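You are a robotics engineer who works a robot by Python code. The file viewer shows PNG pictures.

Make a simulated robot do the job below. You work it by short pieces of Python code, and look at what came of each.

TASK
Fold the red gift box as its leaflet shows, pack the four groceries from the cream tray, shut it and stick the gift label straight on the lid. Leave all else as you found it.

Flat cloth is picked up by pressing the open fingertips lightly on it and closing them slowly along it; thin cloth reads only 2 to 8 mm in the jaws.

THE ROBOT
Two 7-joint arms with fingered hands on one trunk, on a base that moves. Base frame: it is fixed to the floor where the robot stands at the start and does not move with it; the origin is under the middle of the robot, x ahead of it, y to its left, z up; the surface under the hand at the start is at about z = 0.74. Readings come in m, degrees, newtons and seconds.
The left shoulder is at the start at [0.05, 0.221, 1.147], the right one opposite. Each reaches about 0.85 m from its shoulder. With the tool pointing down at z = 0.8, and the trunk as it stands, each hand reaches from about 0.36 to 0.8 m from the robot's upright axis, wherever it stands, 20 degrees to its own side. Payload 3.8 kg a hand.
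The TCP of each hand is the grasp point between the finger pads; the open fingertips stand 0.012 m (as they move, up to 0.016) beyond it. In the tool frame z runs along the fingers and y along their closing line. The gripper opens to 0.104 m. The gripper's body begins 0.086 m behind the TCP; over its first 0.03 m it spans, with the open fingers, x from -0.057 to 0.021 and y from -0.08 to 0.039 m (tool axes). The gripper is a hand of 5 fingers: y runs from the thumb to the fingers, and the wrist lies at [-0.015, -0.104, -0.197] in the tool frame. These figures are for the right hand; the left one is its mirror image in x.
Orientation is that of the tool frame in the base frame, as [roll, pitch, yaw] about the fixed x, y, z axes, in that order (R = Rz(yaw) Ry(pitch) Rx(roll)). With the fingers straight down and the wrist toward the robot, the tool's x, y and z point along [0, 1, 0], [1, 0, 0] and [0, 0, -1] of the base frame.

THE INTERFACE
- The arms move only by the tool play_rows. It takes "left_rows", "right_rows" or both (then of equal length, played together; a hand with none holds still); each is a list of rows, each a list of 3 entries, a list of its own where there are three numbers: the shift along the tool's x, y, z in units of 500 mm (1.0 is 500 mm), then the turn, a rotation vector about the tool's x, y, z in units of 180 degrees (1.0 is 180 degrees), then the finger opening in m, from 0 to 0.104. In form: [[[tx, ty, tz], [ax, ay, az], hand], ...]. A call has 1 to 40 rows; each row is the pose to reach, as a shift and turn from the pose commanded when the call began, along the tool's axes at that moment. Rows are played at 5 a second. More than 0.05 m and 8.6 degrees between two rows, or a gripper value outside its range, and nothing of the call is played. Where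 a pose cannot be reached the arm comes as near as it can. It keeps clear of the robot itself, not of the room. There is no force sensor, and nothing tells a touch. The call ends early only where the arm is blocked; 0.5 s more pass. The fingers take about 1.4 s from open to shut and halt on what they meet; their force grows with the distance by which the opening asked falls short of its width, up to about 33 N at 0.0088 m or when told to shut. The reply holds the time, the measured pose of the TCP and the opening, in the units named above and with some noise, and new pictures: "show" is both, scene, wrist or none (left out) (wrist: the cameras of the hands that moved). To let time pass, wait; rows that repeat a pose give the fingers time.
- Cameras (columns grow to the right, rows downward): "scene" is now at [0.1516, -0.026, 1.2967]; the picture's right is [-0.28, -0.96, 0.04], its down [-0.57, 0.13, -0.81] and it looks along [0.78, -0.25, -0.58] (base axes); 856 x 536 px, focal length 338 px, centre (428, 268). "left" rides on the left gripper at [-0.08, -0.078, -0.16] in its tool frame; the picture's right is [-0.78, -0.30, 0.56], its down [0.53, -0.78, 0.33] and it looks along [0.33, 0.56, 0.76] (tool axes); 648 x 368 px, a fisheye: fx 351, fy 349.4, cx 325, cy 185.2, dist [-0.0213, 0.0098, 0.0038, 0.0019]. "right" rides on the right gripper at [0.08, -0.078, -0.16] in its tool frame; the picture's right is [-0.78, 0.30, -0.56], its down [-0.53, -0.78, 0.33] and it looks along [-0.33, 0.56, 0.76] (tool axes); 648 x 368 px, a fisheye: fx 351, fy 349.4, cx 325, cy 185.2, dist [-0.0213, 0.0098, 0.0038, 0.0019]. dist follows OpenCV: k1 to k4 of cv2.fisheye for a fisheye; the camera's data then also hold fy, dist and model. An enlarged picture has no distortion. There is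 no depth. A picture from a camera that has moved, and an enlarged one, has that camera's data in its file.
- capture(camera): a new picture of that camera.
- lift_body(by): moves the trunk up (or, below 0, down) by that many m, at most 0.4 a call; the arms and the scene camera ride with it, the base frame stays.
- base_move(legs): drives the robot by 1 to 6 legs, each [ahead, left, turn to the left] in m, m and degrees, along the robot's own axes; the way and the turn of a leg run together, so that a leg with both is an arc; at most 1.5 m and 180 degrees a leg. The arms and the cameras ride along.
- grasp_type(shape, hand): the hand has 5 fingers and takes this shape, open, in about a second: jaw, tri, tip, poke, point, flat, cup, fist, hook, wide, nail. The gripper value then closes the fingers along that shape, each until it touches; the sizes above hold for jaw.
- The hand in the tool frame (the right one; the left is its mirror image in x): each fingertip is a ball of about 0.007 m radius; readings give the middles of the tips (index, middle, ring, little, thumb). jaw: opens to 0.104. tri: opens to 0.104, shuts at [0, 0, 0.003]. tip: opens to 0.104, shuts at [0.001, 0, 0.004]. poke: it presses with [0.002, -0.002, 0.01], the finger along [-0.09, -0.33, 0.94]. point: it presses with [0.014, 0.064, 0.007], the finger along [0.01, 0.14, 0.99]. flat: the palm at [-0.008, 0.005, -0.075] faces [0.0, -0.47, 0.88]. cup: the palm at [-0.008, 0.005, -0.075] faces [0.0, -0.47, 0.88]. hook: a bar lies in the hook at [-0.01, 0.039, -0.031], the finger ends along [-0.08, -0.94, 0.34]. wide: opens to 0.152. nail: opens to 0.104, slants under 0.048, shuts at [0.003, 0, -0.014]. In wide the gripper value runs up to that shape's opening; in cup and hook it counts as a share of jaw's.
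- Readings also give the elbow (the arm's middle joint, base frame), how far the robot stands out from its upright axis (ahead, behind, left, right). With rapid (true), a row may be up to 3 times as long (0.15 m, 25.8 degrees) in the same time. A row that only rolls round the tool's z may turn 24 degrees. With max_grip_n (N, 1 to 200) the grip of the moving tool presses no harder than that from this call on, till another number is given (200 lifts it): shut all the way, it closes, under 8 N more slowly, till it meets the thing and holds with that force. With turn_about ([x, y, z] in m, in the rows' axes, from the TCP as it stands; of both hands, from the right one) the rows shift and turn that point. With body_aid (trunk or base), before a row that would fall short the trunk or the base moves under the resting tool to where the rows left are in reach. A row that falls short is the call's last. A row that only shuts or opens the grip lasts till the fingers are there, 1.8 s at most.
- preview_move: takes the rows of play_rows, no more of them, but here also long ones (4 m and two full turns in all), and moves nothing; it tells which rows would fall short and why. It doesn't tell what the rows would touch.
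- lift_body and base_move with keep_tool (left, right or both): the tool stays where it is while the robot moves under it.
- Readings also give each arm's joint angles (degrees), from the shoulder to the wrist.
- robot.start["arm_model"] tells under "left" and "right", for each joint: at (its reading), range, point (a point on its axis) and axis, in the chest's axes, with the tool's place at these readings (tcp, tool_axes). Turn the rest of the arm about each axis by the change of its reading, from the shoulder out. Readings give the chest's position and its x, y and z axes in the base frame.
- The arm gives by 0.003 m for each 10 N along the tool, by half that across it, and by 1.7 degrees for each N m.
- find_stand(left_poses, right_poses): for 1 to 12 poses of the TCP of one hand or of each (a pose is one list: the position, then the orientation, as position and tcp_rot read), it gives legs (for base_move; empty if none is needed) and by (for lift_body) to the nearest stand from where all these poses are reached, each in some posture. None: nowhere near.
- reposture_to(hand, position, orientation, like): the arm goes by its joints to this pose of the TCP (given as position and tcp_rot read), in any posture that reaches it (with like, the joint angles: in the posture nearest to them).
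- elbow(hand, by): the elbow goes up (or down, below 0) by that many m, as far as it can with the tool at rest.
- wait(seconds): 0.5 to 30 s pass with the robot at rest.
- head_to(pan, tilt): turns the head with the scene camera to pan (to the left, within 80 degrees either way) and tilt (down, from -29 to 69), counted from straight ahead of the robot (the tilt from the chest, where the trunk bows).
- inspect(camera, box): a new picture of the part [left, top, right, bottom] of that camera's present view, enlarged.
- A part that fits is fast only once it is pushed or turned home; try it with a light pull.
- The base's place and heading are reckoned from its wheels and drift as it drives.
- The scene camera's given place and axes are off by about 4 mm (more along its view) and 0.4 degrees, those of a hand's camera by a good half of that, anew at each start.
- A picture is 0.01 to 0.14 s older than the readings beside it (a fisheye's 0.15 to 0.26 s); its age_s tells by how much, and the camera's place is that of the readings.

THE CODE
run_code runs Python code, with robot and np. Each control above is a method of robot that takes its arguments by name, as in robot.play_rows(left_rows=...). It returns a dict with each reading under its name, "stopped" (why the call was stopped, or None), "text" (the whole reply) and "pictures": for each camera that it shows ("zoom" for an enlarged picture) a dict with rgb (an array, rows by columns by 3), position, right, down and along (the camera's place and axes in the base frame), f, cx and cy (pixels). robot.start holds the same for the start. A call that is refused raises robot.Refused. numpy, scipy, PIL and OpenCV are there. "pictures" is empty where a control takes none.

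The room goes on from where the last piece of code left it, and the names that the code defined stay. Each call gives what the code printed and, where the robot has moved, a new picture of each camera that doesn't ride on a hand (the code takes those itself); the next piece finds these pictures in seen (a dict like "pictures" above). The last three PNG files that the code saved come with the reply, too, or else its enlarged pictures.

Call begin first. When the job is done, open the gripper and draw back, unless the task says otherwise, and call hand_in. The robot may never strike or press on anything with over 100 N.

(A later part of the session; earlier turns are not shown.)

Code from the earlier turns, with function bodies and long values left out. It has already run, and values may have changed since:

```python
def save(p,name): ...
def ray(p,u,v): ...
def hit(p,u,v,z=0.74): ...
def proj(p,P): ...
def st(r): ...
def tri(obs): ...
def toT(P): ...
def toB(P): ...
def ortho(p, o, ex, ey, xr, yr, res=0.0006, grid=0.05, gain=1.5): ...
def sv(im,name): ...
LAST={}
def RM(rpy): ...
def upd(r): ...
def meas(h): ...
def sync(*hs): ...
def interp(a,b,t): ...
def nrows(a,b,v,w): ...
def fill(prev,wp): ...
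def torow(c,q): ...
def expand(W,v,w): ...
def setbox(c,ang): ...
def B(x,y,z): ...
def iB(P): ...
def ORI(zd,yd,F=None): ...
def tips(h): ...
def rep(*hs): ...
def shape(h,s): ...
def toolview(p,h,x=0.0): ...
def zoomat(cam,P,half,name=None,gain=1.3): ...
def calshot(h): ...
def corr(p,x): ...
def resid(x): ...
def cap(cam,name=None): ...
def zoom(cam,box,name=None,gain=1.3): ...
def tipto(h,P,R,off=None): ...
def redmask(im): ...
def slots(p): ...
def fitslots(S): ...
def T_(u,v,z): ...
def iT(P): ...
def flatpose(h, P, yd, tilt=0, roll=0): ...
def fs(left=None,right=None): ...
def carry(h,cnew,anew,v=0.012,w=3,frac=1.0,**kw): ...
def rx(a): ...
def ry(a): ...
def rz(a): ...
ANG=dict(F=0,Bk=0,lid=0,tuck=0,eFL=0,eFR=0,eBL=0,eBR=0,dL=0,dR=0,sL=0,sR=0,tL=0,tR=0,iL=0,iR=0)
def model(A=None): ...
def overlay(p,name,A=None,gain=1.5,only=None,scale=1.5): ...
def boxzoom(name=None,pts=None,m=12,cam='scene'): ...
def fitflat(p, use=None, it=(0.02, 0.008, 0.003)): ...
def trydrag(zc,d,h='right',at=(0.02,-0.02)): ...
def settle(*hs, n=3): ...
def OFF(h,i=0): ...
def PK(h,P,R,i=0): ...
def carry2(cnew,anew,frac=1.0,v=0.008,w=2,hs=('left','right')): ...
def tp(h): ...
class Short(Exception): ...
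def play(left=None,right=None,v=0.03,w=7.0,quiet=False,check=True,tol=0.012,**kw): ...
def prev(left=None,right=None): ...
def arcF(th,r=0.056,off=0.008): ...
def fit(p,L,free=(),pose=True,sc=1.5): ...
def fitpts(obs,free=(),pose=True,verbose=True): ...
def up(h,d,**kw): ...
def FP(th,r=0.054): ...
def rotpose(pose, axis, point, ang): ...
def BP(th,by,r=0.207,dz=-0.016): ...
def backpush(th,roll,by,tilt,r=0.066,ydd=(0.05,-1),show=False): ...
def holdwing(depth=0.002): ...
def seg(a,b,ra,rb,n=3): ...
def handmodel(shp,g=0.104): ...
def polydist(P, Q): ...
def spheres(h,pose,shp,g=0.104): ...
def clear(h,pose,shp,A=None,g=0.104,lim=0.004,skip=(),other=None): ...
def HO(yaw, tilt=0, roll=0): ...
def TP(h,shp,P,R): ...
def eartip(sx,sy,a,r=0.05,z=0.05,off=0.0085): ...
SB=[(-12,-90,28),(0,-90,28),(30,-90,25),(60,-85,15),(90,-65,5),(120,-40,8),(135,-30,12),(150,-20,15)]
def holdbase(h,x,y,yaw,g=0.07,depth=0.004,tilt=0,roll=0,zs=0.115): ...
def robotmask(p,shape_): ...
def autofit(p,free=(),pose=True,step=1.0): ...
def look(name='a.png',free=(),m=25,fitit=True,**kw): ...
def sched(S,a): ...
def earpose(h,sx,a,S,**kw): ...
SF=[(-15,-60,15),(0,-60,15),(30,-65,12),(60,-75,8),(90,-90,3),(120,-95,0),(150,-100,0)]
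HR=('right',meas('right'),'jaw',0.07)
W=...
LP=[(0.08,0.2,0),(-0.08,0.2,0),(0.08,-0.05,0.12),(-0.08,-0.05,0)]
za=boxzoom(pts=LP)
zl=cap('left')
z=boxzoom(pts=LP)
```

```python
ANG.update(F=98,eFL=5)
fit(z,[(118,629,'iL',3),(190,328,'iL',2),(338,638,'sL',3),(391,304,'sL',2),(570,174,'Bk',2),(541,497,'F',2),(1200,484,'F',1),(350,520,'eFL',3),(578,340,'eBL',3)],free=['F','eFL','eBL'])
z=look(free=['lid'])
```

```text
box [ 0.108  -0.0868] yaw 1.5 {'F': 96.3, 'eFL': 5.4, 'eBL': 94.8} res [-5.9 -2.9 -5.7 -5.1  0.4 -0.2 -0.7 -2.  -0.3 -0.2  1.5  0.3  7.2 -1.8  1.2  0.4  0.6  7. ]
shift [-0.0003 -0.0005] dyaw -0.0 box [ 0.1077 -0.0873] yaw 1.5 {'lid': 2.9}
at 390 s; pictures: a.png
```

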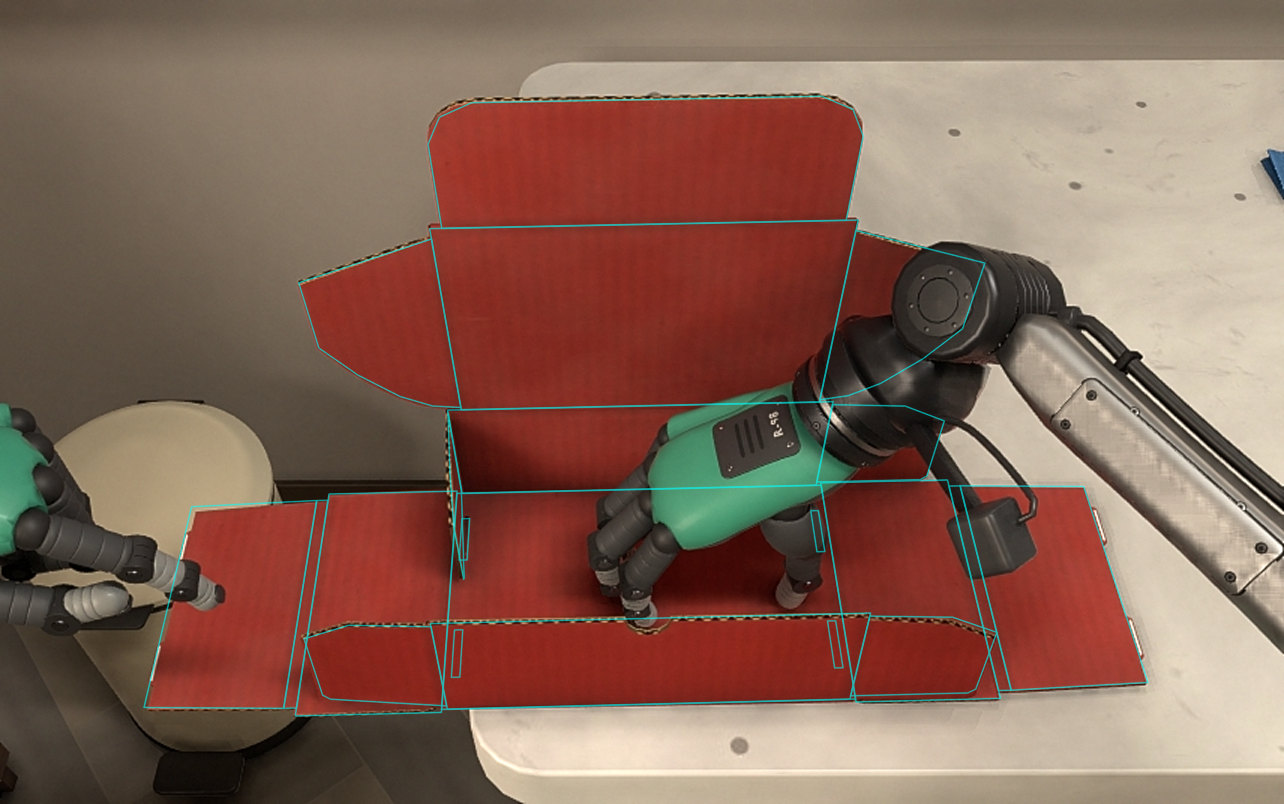

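```python
def propfront(h,y,g=0.06,x=-0.0515,lean=6):
    sg=1 if h=='right' else -1
    R0=HO(90*sg,0,10*sg);R1=HO(90*sg,0,-lean*sg);Rm=HO(90*sg,0,3*sg)
    play(**{h:[(B(x+0.012,y,0.035),R0,g),(B(x+0.002,y,0.024),R0)]},quiet=True,v=0.01,tol=0.02);settle(h,n=2)
    play(**{h:[(B(x,y,0.008),Rm),(B(x,y,0.003),R1)]},v=0.004,w=2.5,tol=0.02);tp(h)
up('right',0.025,v=0.006,tol=0.02)
propfront('right',-0.035)
ANG['F']=85
z=look(free=['F'])
```

```text
right box [-0.0513 -0.0327  0.014 ] err [0.0002 0.0023 0.011 ] rot 0.3 g 0.0603 j [27.2, 29.4, -41.5, 97.1, 63.6, -67.9, -58.8] elb [-0.326  -0.327   0.2105]
right [[-0.0568, 0.0036, 0.0091], [-0.0401, 0.0054, 0.0114], [-0.0247, 0.0057, 0.0174], [-0.0102, 0.0067, 0.0314], [-0.0517, -0.0719, 0.0101]]
shift [-0.0001  0.0003] dyaw -0.2 box [ 0.1077 -0.087 ] yaw 1.3 {'F': 85.0}
at 396 s; pictures: scene, a.png
```

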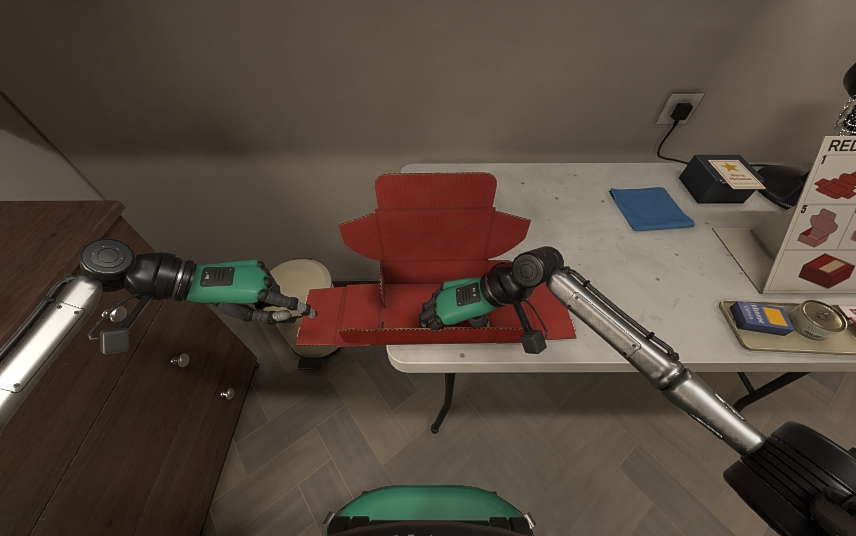

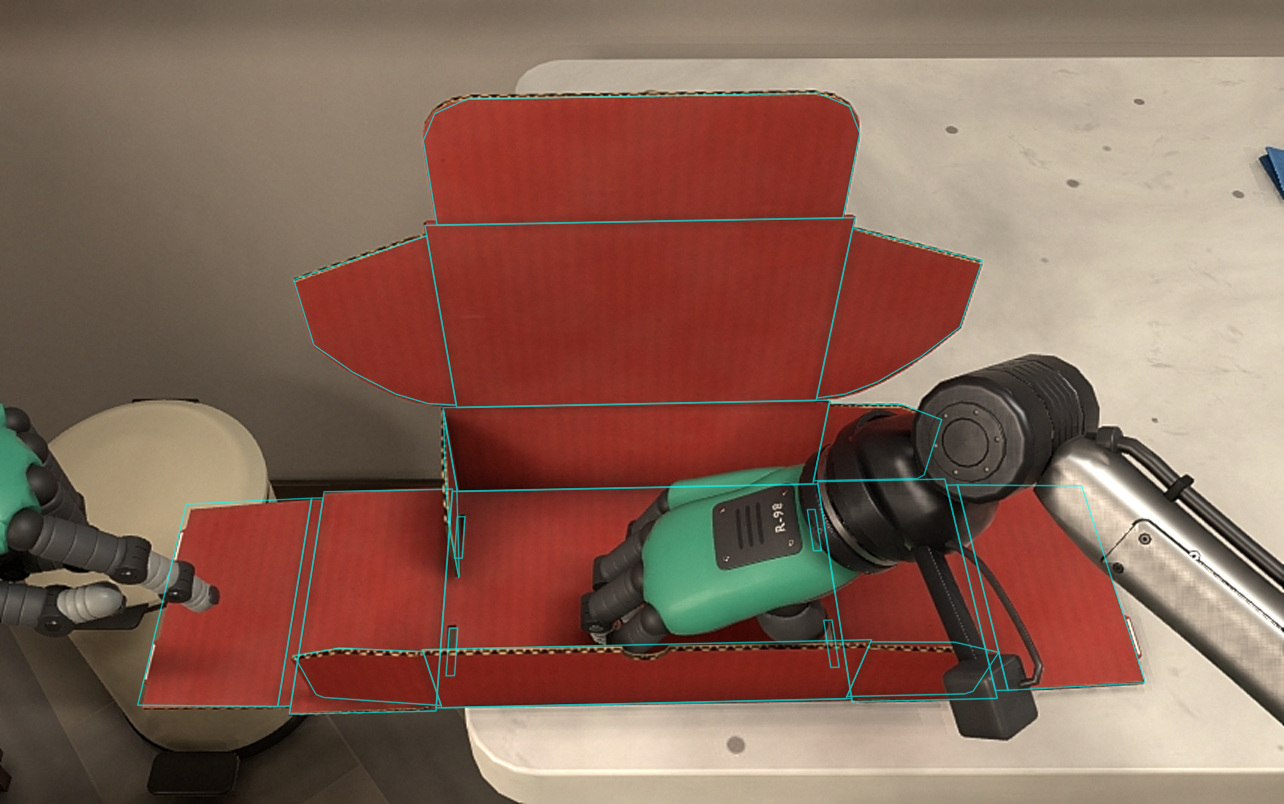

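```python
ANG['F']=84
def earpose(h,sx,a,S,dx=0,**kw):
    sy=1 if h=='left' else -1;v=sched(S,a)
    return TP(h,'point',eartip(sx,sy,a,**kw)+[dx,0,0],HO(v[0]*sy,v[1]))
HR=('right',meas('right'),'jaw',0.06)
for a in(-15,30,90,120,143): print(a,clear('left',earpose('left',-1,a,SF,z=0.054,dx=-0.005),'point',dict(eFL=max(a,0)),other=HR))
W=[TP('left','point',(-0.05,0.21,0.1),HO(-75,15)),TP('left','point',(-0.1,0.17,0.095),HO(-60,15)),earpose('left',-1,-15,SF,z=0.052,dx=-0.005)]
play(left=W,quiet=True)
play(left=[earpose('left',-1,a,SF,z=0.052,dx=-0.005) for a in range(-10,71,10)],v=0.012,w=6)
za=boxzoom(pts=LP);overlay(za,'a.png',dict(eFL=70))
```

```text
-15 []
30 ['idx-eFL 1']
90 ['idx-eFL 1']
120 ['idx-eFL 1']
143 ['idx-eFL 1']
left box [-0.0293  0.1931  0.0482] err [-0.002  -0.0016  0.0027] rot 0.4 g 0.0003 j [17.5, 38.7, -18.9, 97.0, 78.3, -73.8, -63.4] elb [-0.3467  0.4189  0.2251]
at 400 s; pictures: scene, a.png
```

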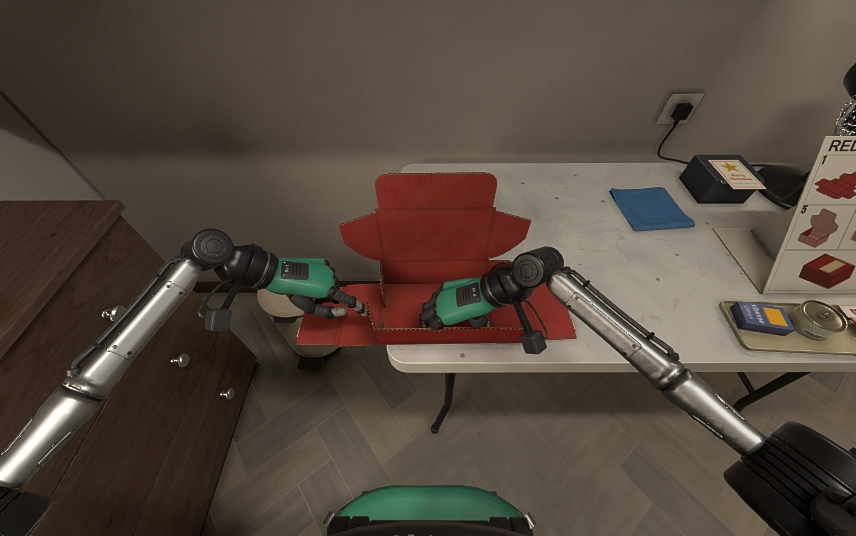

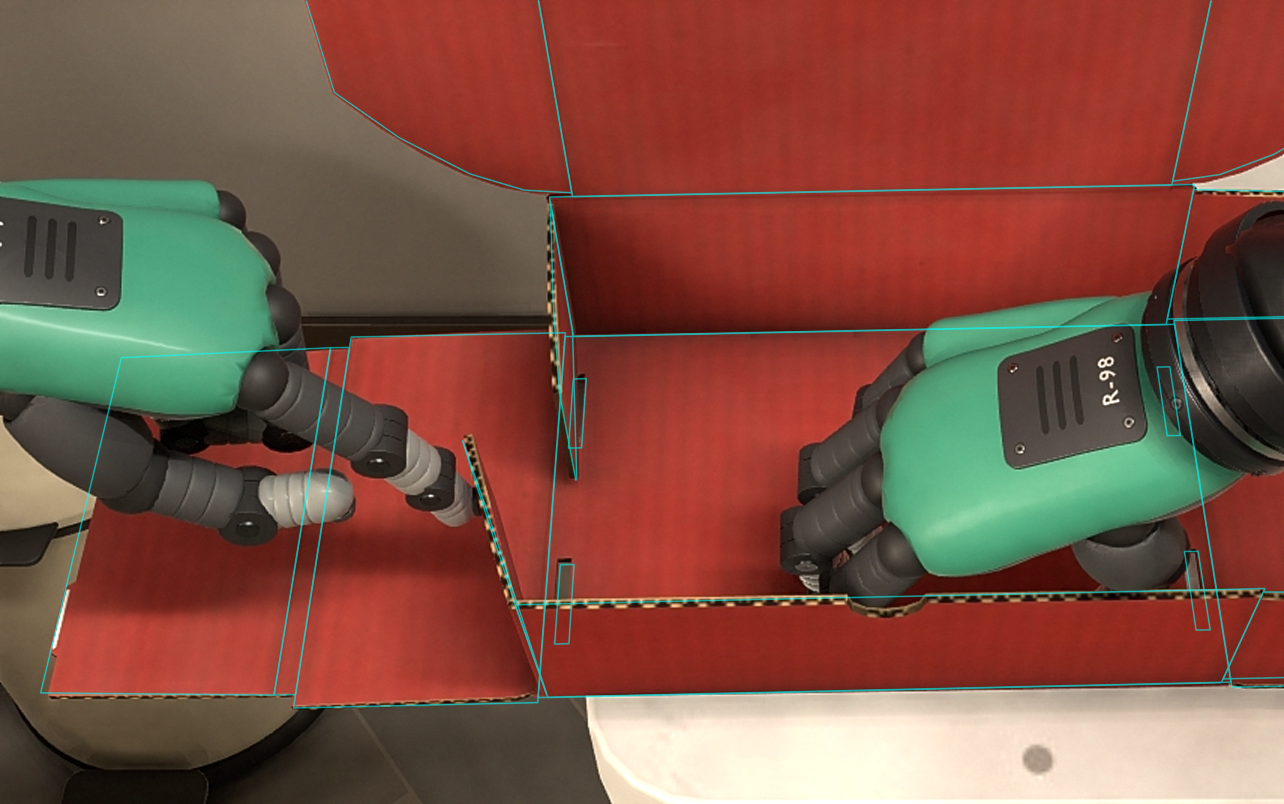

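```python
play(left=[earpose('left',-1,a,SF,z=0.052,dx=-0.006) for a in list(range(80,141,10))+[144,144]],v=0.012,w=6)
za=boxzoom(pts=LP);zl=cap('left')
play(left=[earpose('left',-1,a,SF,z=0.052,dx=-0.005) for a in range(135,59,-15)]+[TP('left','point',(-0.03,0.2,0.1),HO(-85,15))],v=0.02,w=7)
overlay(za,'a.png',dict(eFL=142));z=boxzoom(pts=LP);overlay(z,'b.png',dict(eFL=90))
```

```text
left box [-0.0152  0.1281  0.0554] err [ 0.0001 -0.002   0.0029] rot 0.2 g 0.096 j [33.6, 29.6, -32.5, 88.4, 73.4, -84.8, -69.3] elb [-0.2775  0.3699  0.2266]
left box [-0.02    0.2591  0.0866] err [ 0.0014 -0.0029  0.0024] rot 0.2 g 0.0 j [18.2, 43.1, -10.0, 88.9, 94.8, -82.7, -78.1] elb [-0.3447  0.4377  0.2448]
at 406 s; pictures: scene, a.png, b.png
```

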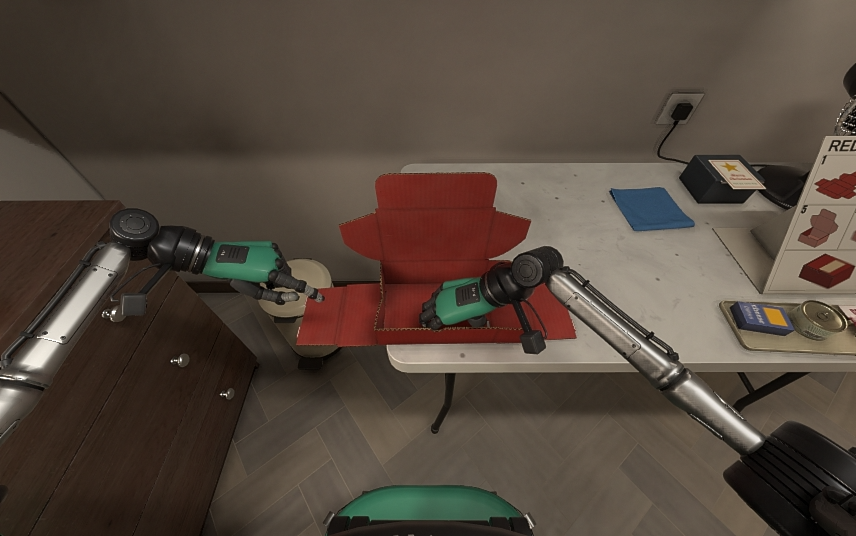

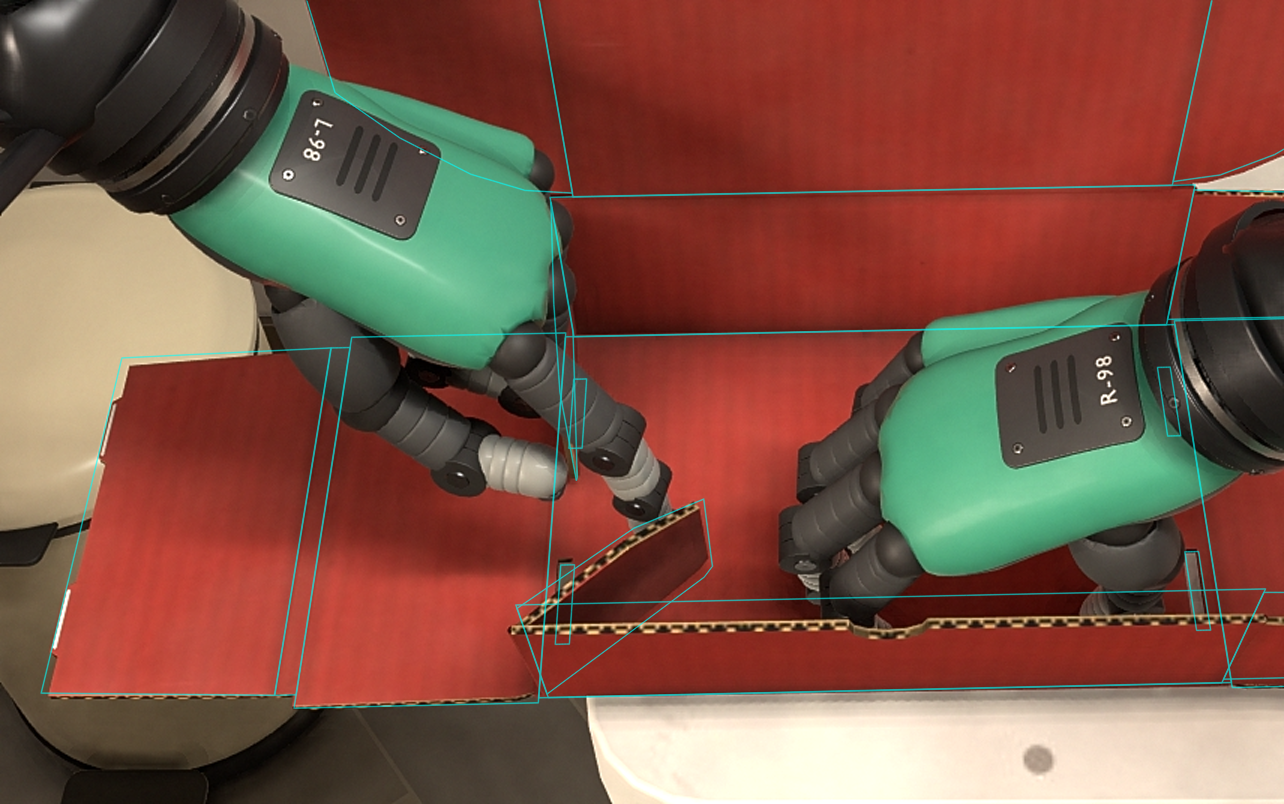

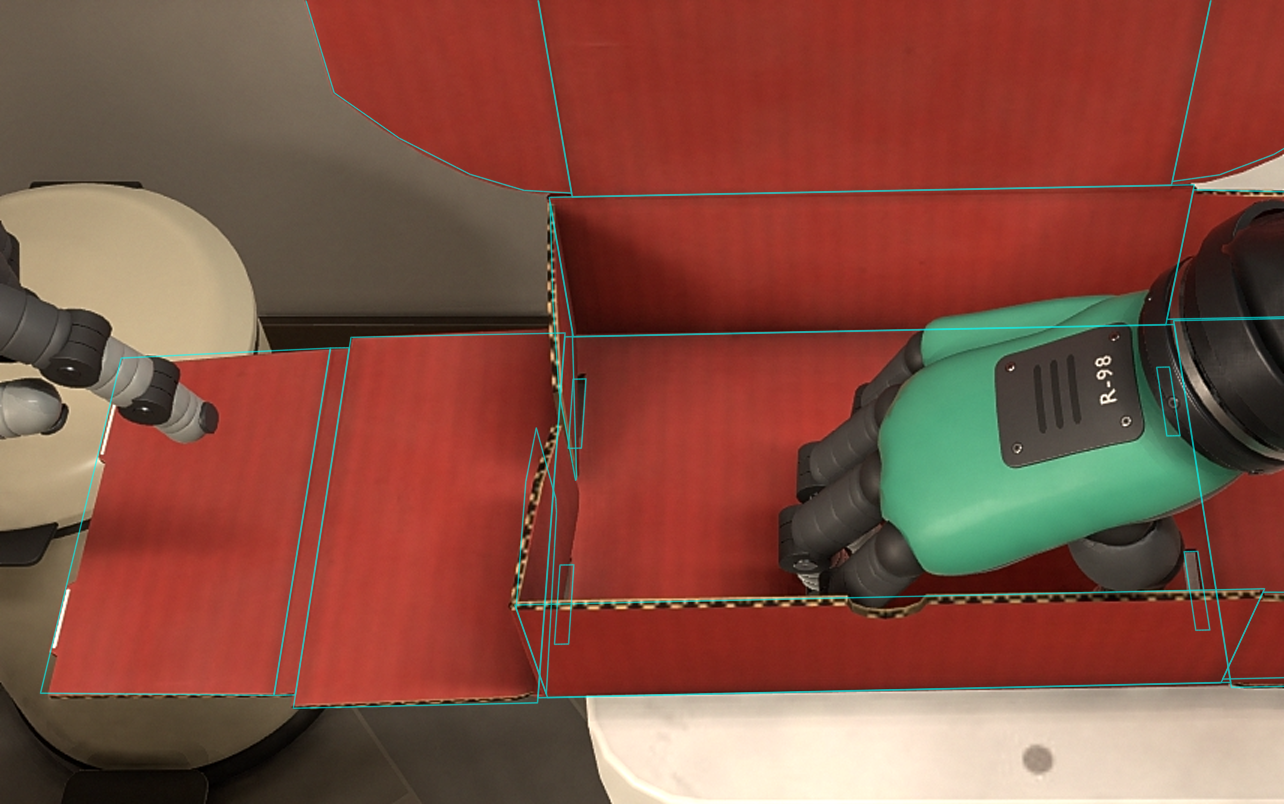

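```python
ANG['eFL']=96
play(right=[(B(-0.05,-0.035,0.012),HO(90,0,3)),(B(-0.04,-0.035,0.035),HO(90,0,6)),(B(-0.035,-0.04,0.12),HO(90,0,3)),(B(-0.035,-0.24,0.12),HO(85,0,0))],v=0.015,tol=0.02,quiet=True)
shape('right','point');shape('left','jaw')
ANG['F']=92;z=look(free=['F','lid'])
play(left=[(B(-0.03,0.2,0.125),HO(-90),0.06),(B(-0.03,0.025,0.12),HO(-90,0,-8),0.06)],quiet=True)
print(clear('left',(B(-0.0515,0.025,0.012),HO(-90,0,6)),'jaw',g=0.06))
```

```text
shift [0.0002 0.0002] dyaw -0.1 box [ 0.1078 -0.0867] yaw 1.2 {'F': 92.0, 'lid': 3.0}
['idx-base -1', 'mid-base -0', 'thumb-base 0', 'palm-F 4', 'idx-F -7', 'thumb-F -8']
at 417 s; pictures: scene, a.png
```

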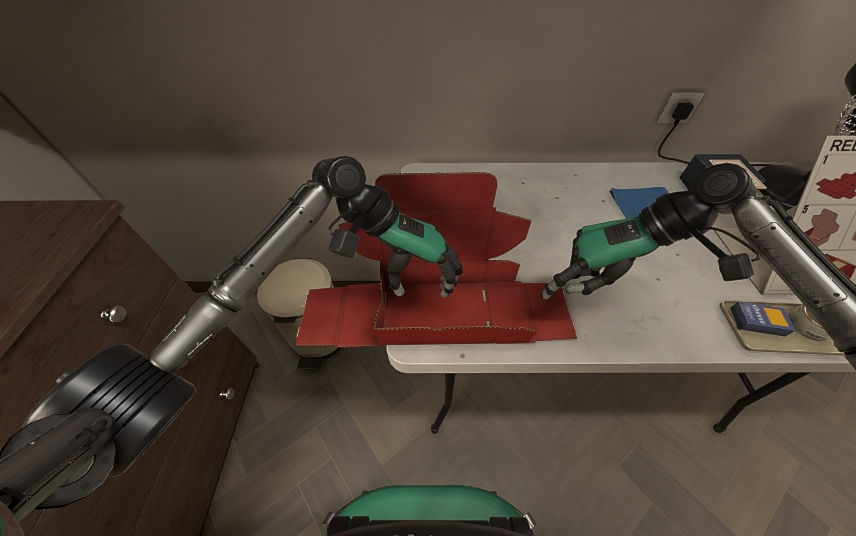

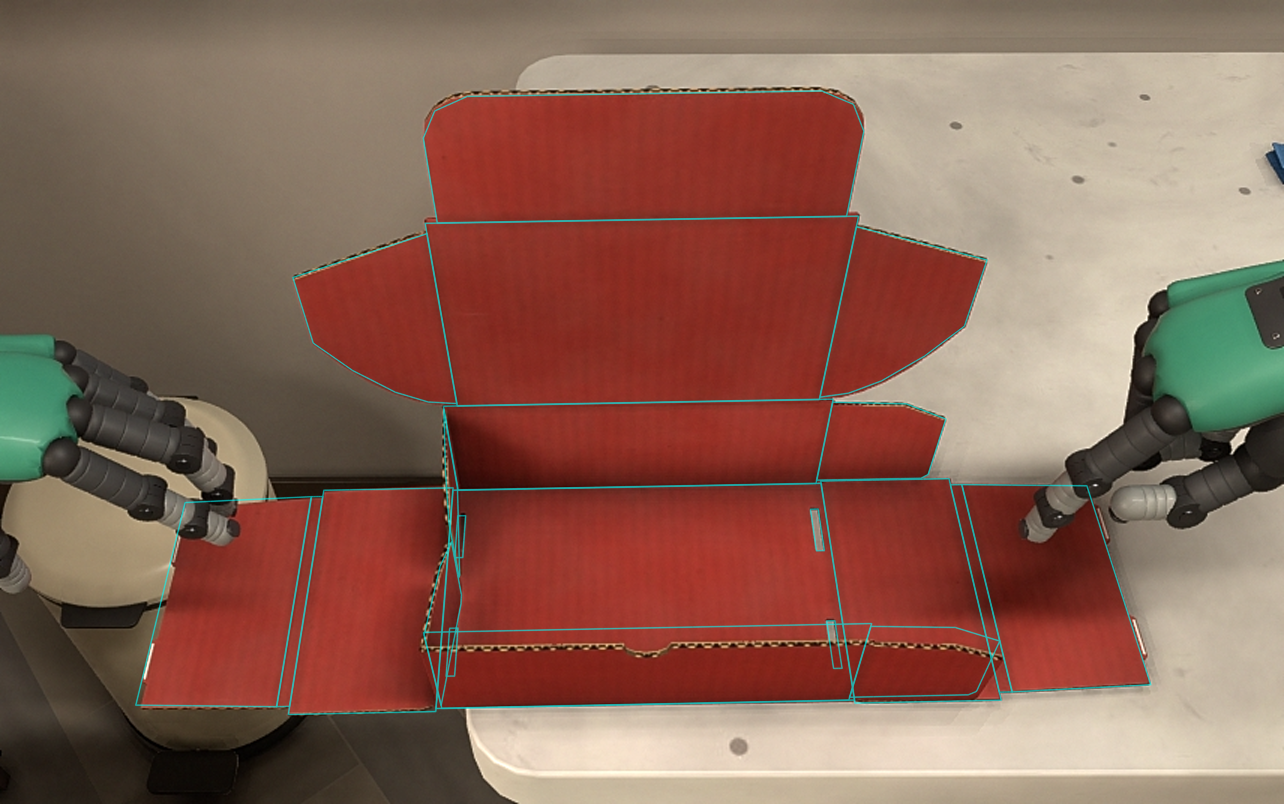

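```python
ANG['F']=86
propfront('left',0.025,lean=3)
HL=('left',meas('left'),'jaw',0.06)
for a in(-15,0,30,60,90,120,143): print(a,clear('right',earpose('right',1,a,SB),'point',dict(eBR=max(a,0)),other=HL),clear('right',earpose('right',-1,a,SF,z=0.054,dx=-0.003),'point',dict(eFR=max(a,0),eBR=94),other=HL))
W=[TP('right','point',(0.09,-0.22,0.06),HO(90,28)),earpose('right',1,-15,SB)]
print(prev(right=W+[earpose('right',1,a,SB) for a in(0,30,60,90,120,145)]))
z=look(free=['lid'])
```

```text
left box [-0.0515  0.0223  0.014 ] err [ 0.     -0.0027  0.011 ] rot 0.4 g 0.0596 j [28.6, 23.7, -43.0, 94.4, 59.5, -68.9, -52.3] elb [-0.3003  0.3392  0.2011]
left [[-0.0573, -0.0139, 0.0102], [-0.0393, -0.0146, 0.0104], [-0.0249, -0.0158, 0.0159], [-0.0102, -0.0169, 0.0294], [-0.0518, 0.0602, 0.0105]]
-15 [] []
0 ['idx-eBR -1'] ['idx-eFR -0']
30 ['idx-eBR -0'] ['idx-eFR 0']
60 ['idx-eBR 0'] ['idx-eFR 1']
90 ['idx-eBR 1'] ['idx-eFR 1']
120 ['idx-eBR 2'] ['idx-eFR 1']
143 ['idx-eBR 2'] ['idx-eFR 1']
right hand would fall short: row 1, 2, 3, 4 (row 1: the arm is stretched; short by 0.044 m and 7.0 degrees; another posture of the arm reaches the last pose; with body_aid the robot looks for a place from which the rows are in reach)
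shift [-0.0001 -0.0001] dyaw 0.0 box [ 0.1078 -0.0868] yaw 1.2 {'lid': 2.8}
at 423 s; pictures: scene, a.png
```

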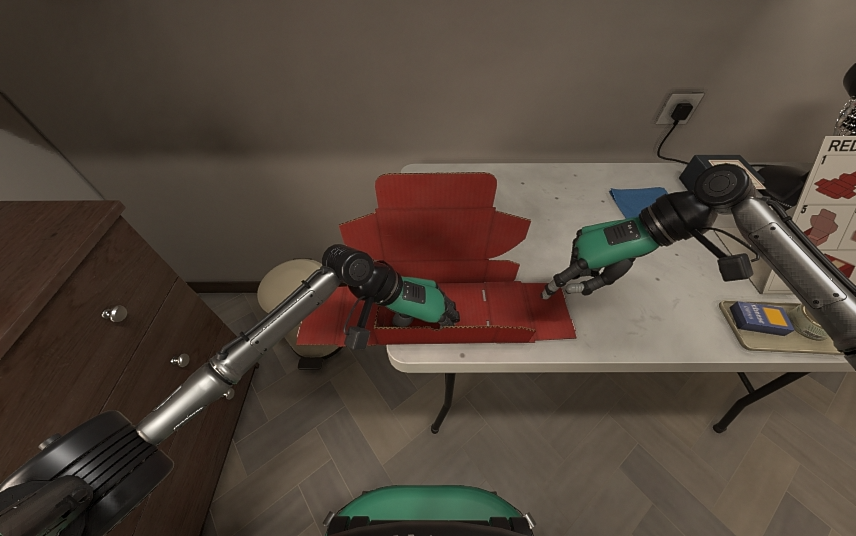

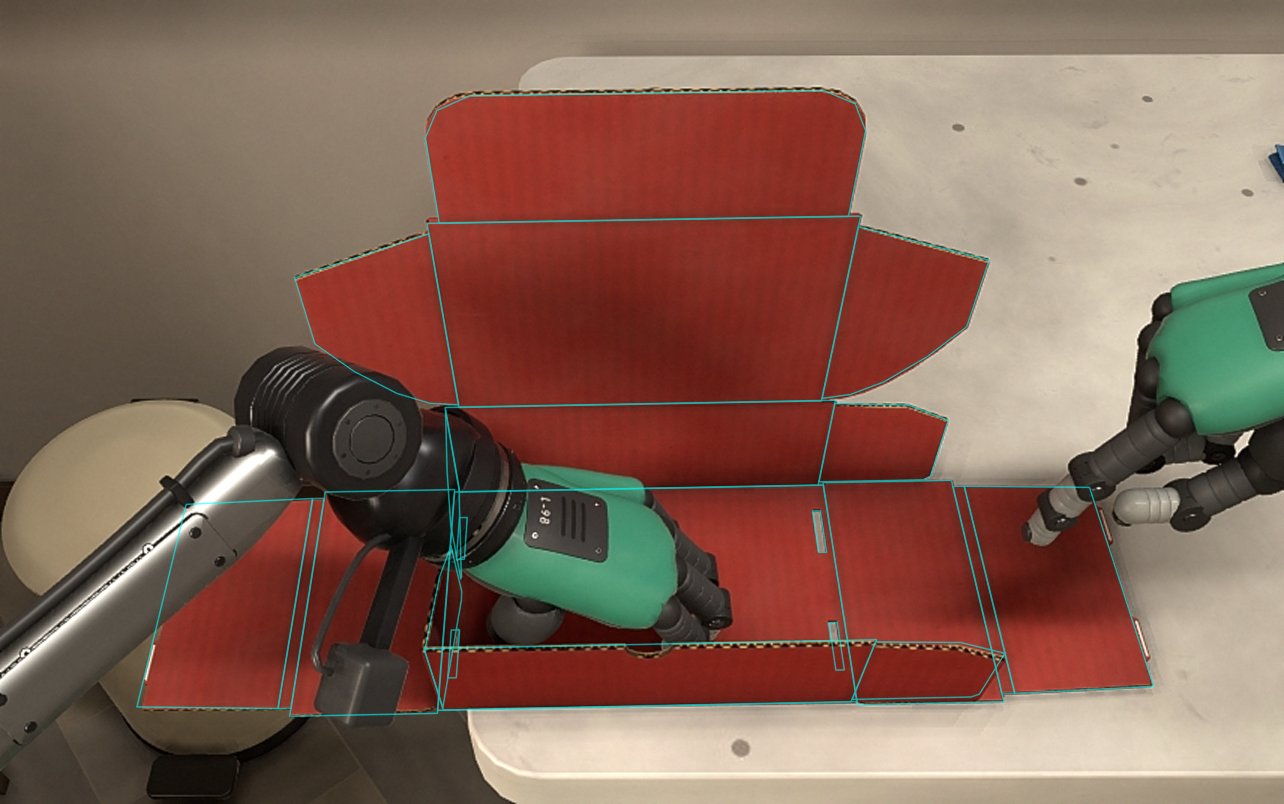

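```python
r=upd(robot.lift_body(by=-0.08,keep_tool='both'));print(r['stopped'],r['text'].split('clock')[0]);rep()
print(prev(right=W+[earpose('right',1,a,SB) for a in(0,30,60,90,120,145)]))
play(right=W,quiet=True);settle('right',n=2);print(LAST['right_fingertips'][0])
play(right=[earpose('right',1,a,SB) for a in range(-10,71,10)],v=0.012,w=6)
RP=[(0.08,-0.2,0),(-0.08,-0.2,0),(0.08,0.05,0.12),(-0.08,0.05,0)]
za=boxzoom(pts=RP);overlay(za,'a.png',dict(eBR=70))
```

```text
None 
left box [-0.0523  0.0235  0.0134] err [-0.0008 -0.0015  0.0104] rot 0.4 g 0.0578 j [33.8, 26.2, -38.9, 110.4, 58.9, -79.1, -41.6] elb [-0.2748  0.3499  0.1216]
right box [-0.0352 -0.2414  0.1202] err [-0.0005 -0.0012  0.0002] rot 0.3 g 0.0001 j [33.1, 54.2, -12.2, 107.3, 93.6, -92.6, -57.0] elb [-0.3257 -0.4362  0.2124]
right hand would fall short: row 1 (row 1: the arm is stretched; short by 0.004 m and 1.0 degrees; another posture of the arm reaches the last pose; with body_aid the robot looks for a place from which the rows are in reach)
Traceback (most recent call last):
  File "code75", line 4, in <module>
    play(right=W,quiet=True);settle('right',n=2);print(LAST['right_fingertips'][0])
    ~~~~^^^^^^^^^^^^^^^^^^^^
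  File "code35", line 10, in play
    if not t.startswith('every row'): raise Short('preview (chunk %d of %d rows): '%(i//40,N)+t.split('\nleft fingertips')[0].split('\nright fingertips')[0])
                                      ^^^^^^^^^^^^^^^^^^^^^^^^^^^^^^^^^^^^^^^^^^^^^^^^^^^^^^^^^^^^^^^^^^^^^^^^^^^^^^^^^^^^^^^^^^^^^^^^^^^^^^^^^^^^^^^^^^^^^^^
Short: preview (chunk 0 of 9 rows): right hand would fall short: row 6 (row 6: the arm is stretched; short by 0.005 m and 1.0 degrees; another posture of the arm reaches the last pose; with body_aid the robot looks for a place from which the rows are in reach)
at 424 s; pictures: scene
```

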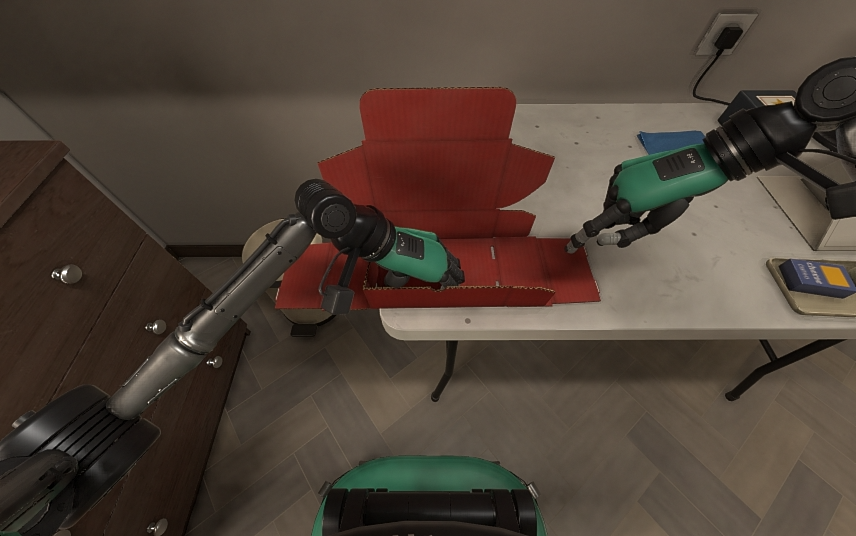

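```python
W=[TP('right','point',(0.03,-0.2,0.065),HO(80,22)),TP('right','point',(0.088,-0.19,0.055),HO(82,25)),earpose('right',1,-15,SB)]
play(right=W,quiet=True);settle('right',n=2);print(LAST['right_fingertips'][0])
play(right=[earpose('right',1,a,SB) for a in range(-10,71,10)],v=0.012,w=6)
RP=[(0.08,-0.2,0),(-0.08,-0.2,0),(0.08,0.05,0.12),(-0.08,0.05,0)]
za=boxzoom(pts=RP);overlay(za,'a.png',dict(eBR=70))
```

```text
[0.0136, 0.0627, 0.0]
right box [ 0.0269 -0.1961  0.0381] err [ 0.0005 -0.0022  0.0004] rot 0.2 g 0.0001 j [32.6, 41.0, -16.3, 92.3, 88.8, -80.6, -64.8] elb [-0.3075 -0.3892  0.1589]
at 431 s; pictures: scene, a.png
```

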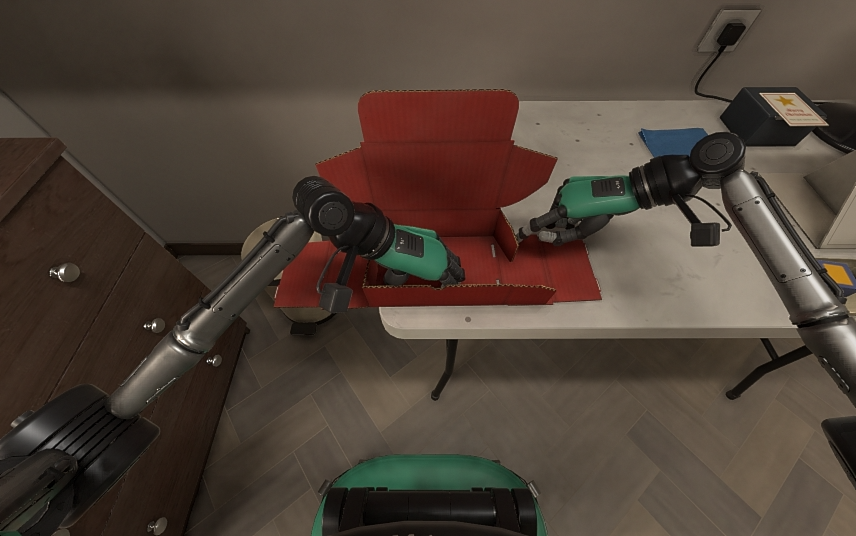

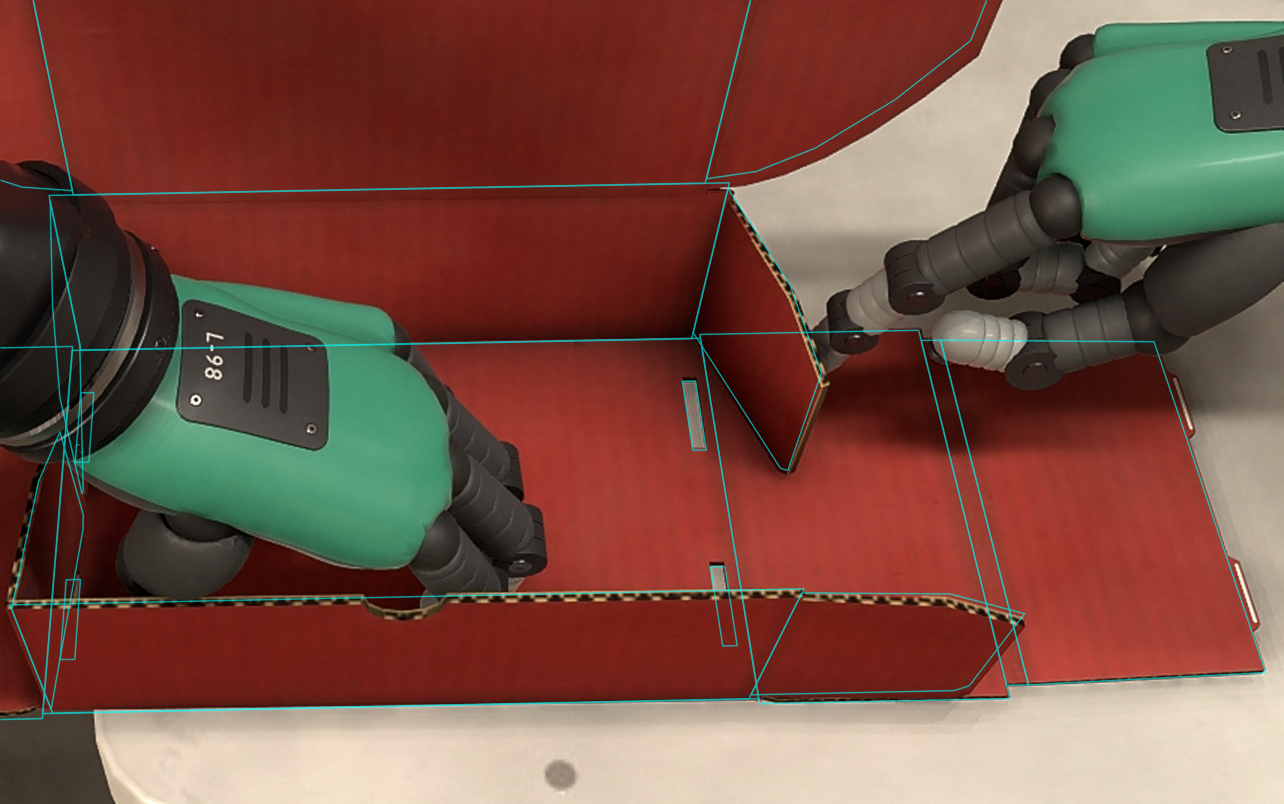

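```python
SB2=[(-12,-90,28),(0,-90,28),(30,-90,25),(60,-85,15),(90,-68,5),(120,-50,8),(135,-42,12),(150,-35,15)]
for a in(90,120,143): print(a,clear('right',earpose('right',1,a,SB2),'point',dict(eBR=max(a,0)),other=HL))
play(right=[earpose('right',1,a,SB2) for a in list(range(80,141,10))+[144,144]],v=0.012,w=6)
za=boxzoom(pts=RP);zl=cap('right')
play(right=[earpose('right',1,a,SB2) for a in range(135,59,-15)]+[TP('right','point',(0.01,-0.18,0.09),HO(85,15))],v=0.02,w=7,quiet=True)
z=boxzoom(pts=RP);overlay(z,'a.png',dict(eBR=90))
SF2=[(-15,-75,15),(0,-75,15),(30,-75,12),(60,-80,8),(90,-90,3),(120,-95,0),(150,-100,0)]
W=[TP('right','point',(-0.05,-0.21,0.1),HO(80,15)),TP('right','point',(-0.1,-0.19,0.07),HO(75,15)),earpose('right',-1,-15,SF2,z=0.052,dx=-0.004)]
play(right=W,quiet=True)
play(right=[earpose('right',-1,a,SF2,z=0.052,dx=-0.004) for a in range(-10,71,10)],v=0.012,w=6)
z=boxzoom(pts=RP);overlay(z,'b.png',dict(eFR=70,eBR=90))
```

```text
90 ['idx-eBR 1']
120 ['idx-eBR 2']
143 ['idx-eBR 2']
right box [-0.0064 -0.1199  0.0347] err [ 0.0004 -0.0013 -0.0008] rot 0.5 g 0.0001 j [9.2, 39.1, -15.3, 125.2, 43.9, -55.6, -6.4] elb [-0.3958 -0.3786  0.1262]
right box [-0.0224 -0.1951  0.0453] err [ 0.0002 -0.0006 -0.0002] rot 0.2 g 0.0959 j [28.0, 48.1, -16.9, 103.4, 90.0, -81.7, -61.6] elb [-0.3309 -0.4144  0.175 ]
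at 442 s; pictures: scene, a.png, b.png
```

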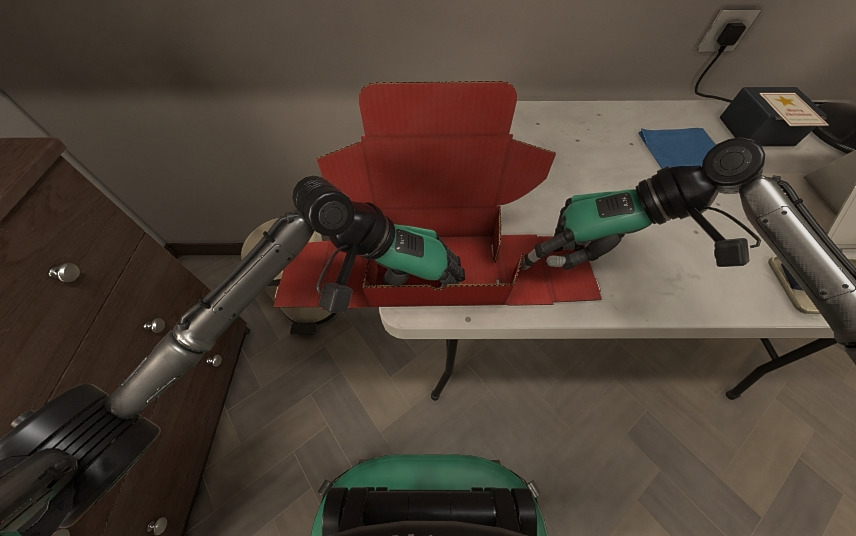

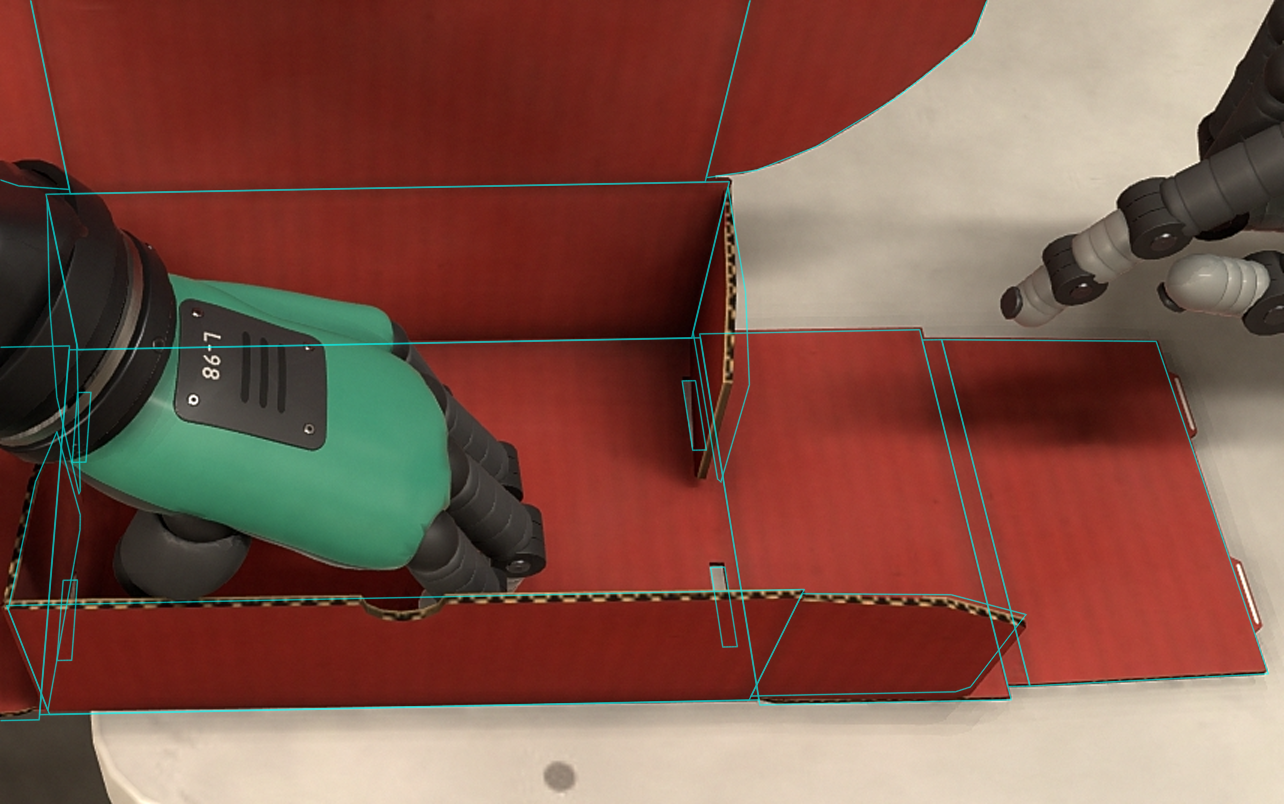

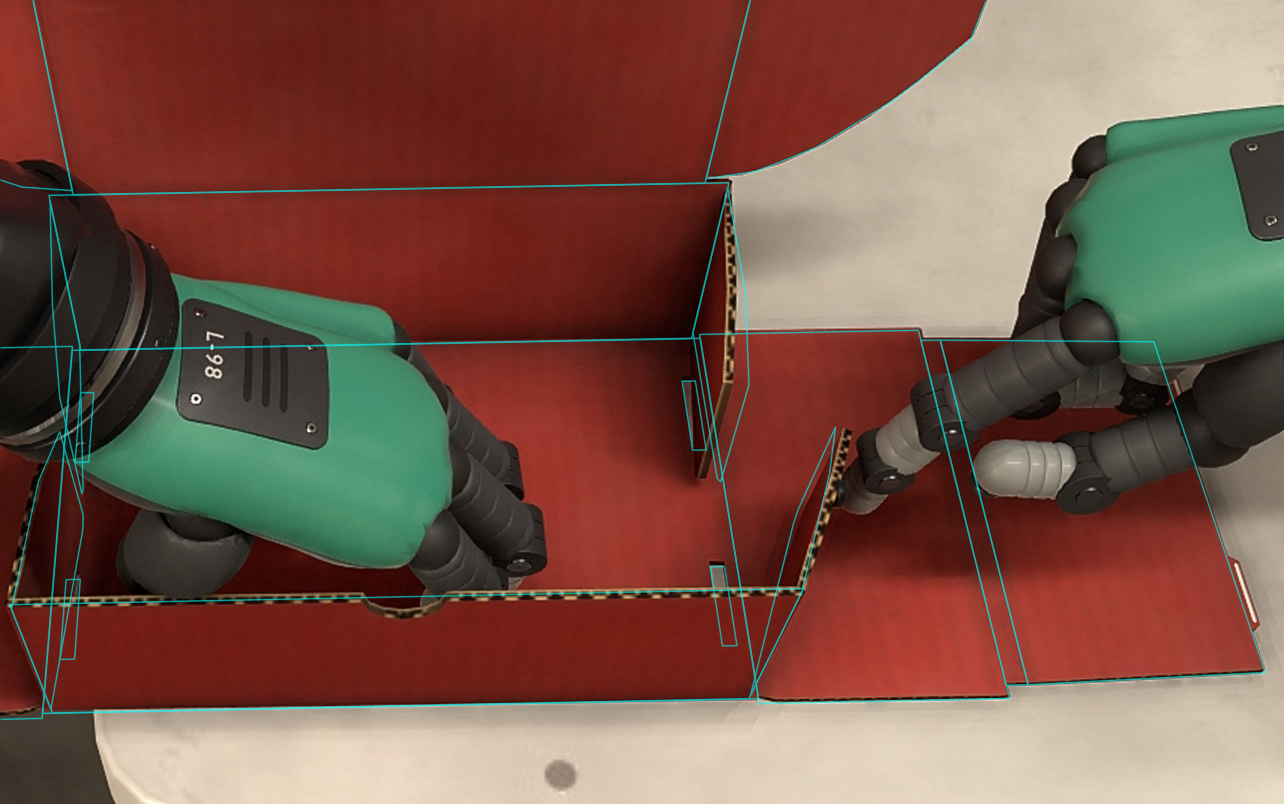

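```python
ANG['eBR']=95
play(right=[earpose('right',-1,a,SF2,z=0.052,dx=-0.005) for a in list(range(80,141,10))+[144,144]],v=0.012,w=6)
za=boxzoom(pts=RP);zl=cap('right')
play(right=[earpose('right',-1,a,SF2,z=0.052,dx=-0.004) for a in range(135,59,-15)]+[TP('right','point',(-0.03,-0.2,0.1),HO(85,15))],v=0.02,w=7,quiet=True)
z=boxzoom(pts=RP);overlay(z,'a.png',dict(eFR=90))
```

```text
right box [-0.0127 -0.132   0.0509] err [ 0.0016 -0.002  -0.0016] rot 0.3 g 0.0959 j [43.0, 38.4, -30.8, 99.8, 83.2, -91.5, -63.3] elb [-0.2653 -0.3743  0.173 ]
at 446 s; pictures: scene, a.png
```

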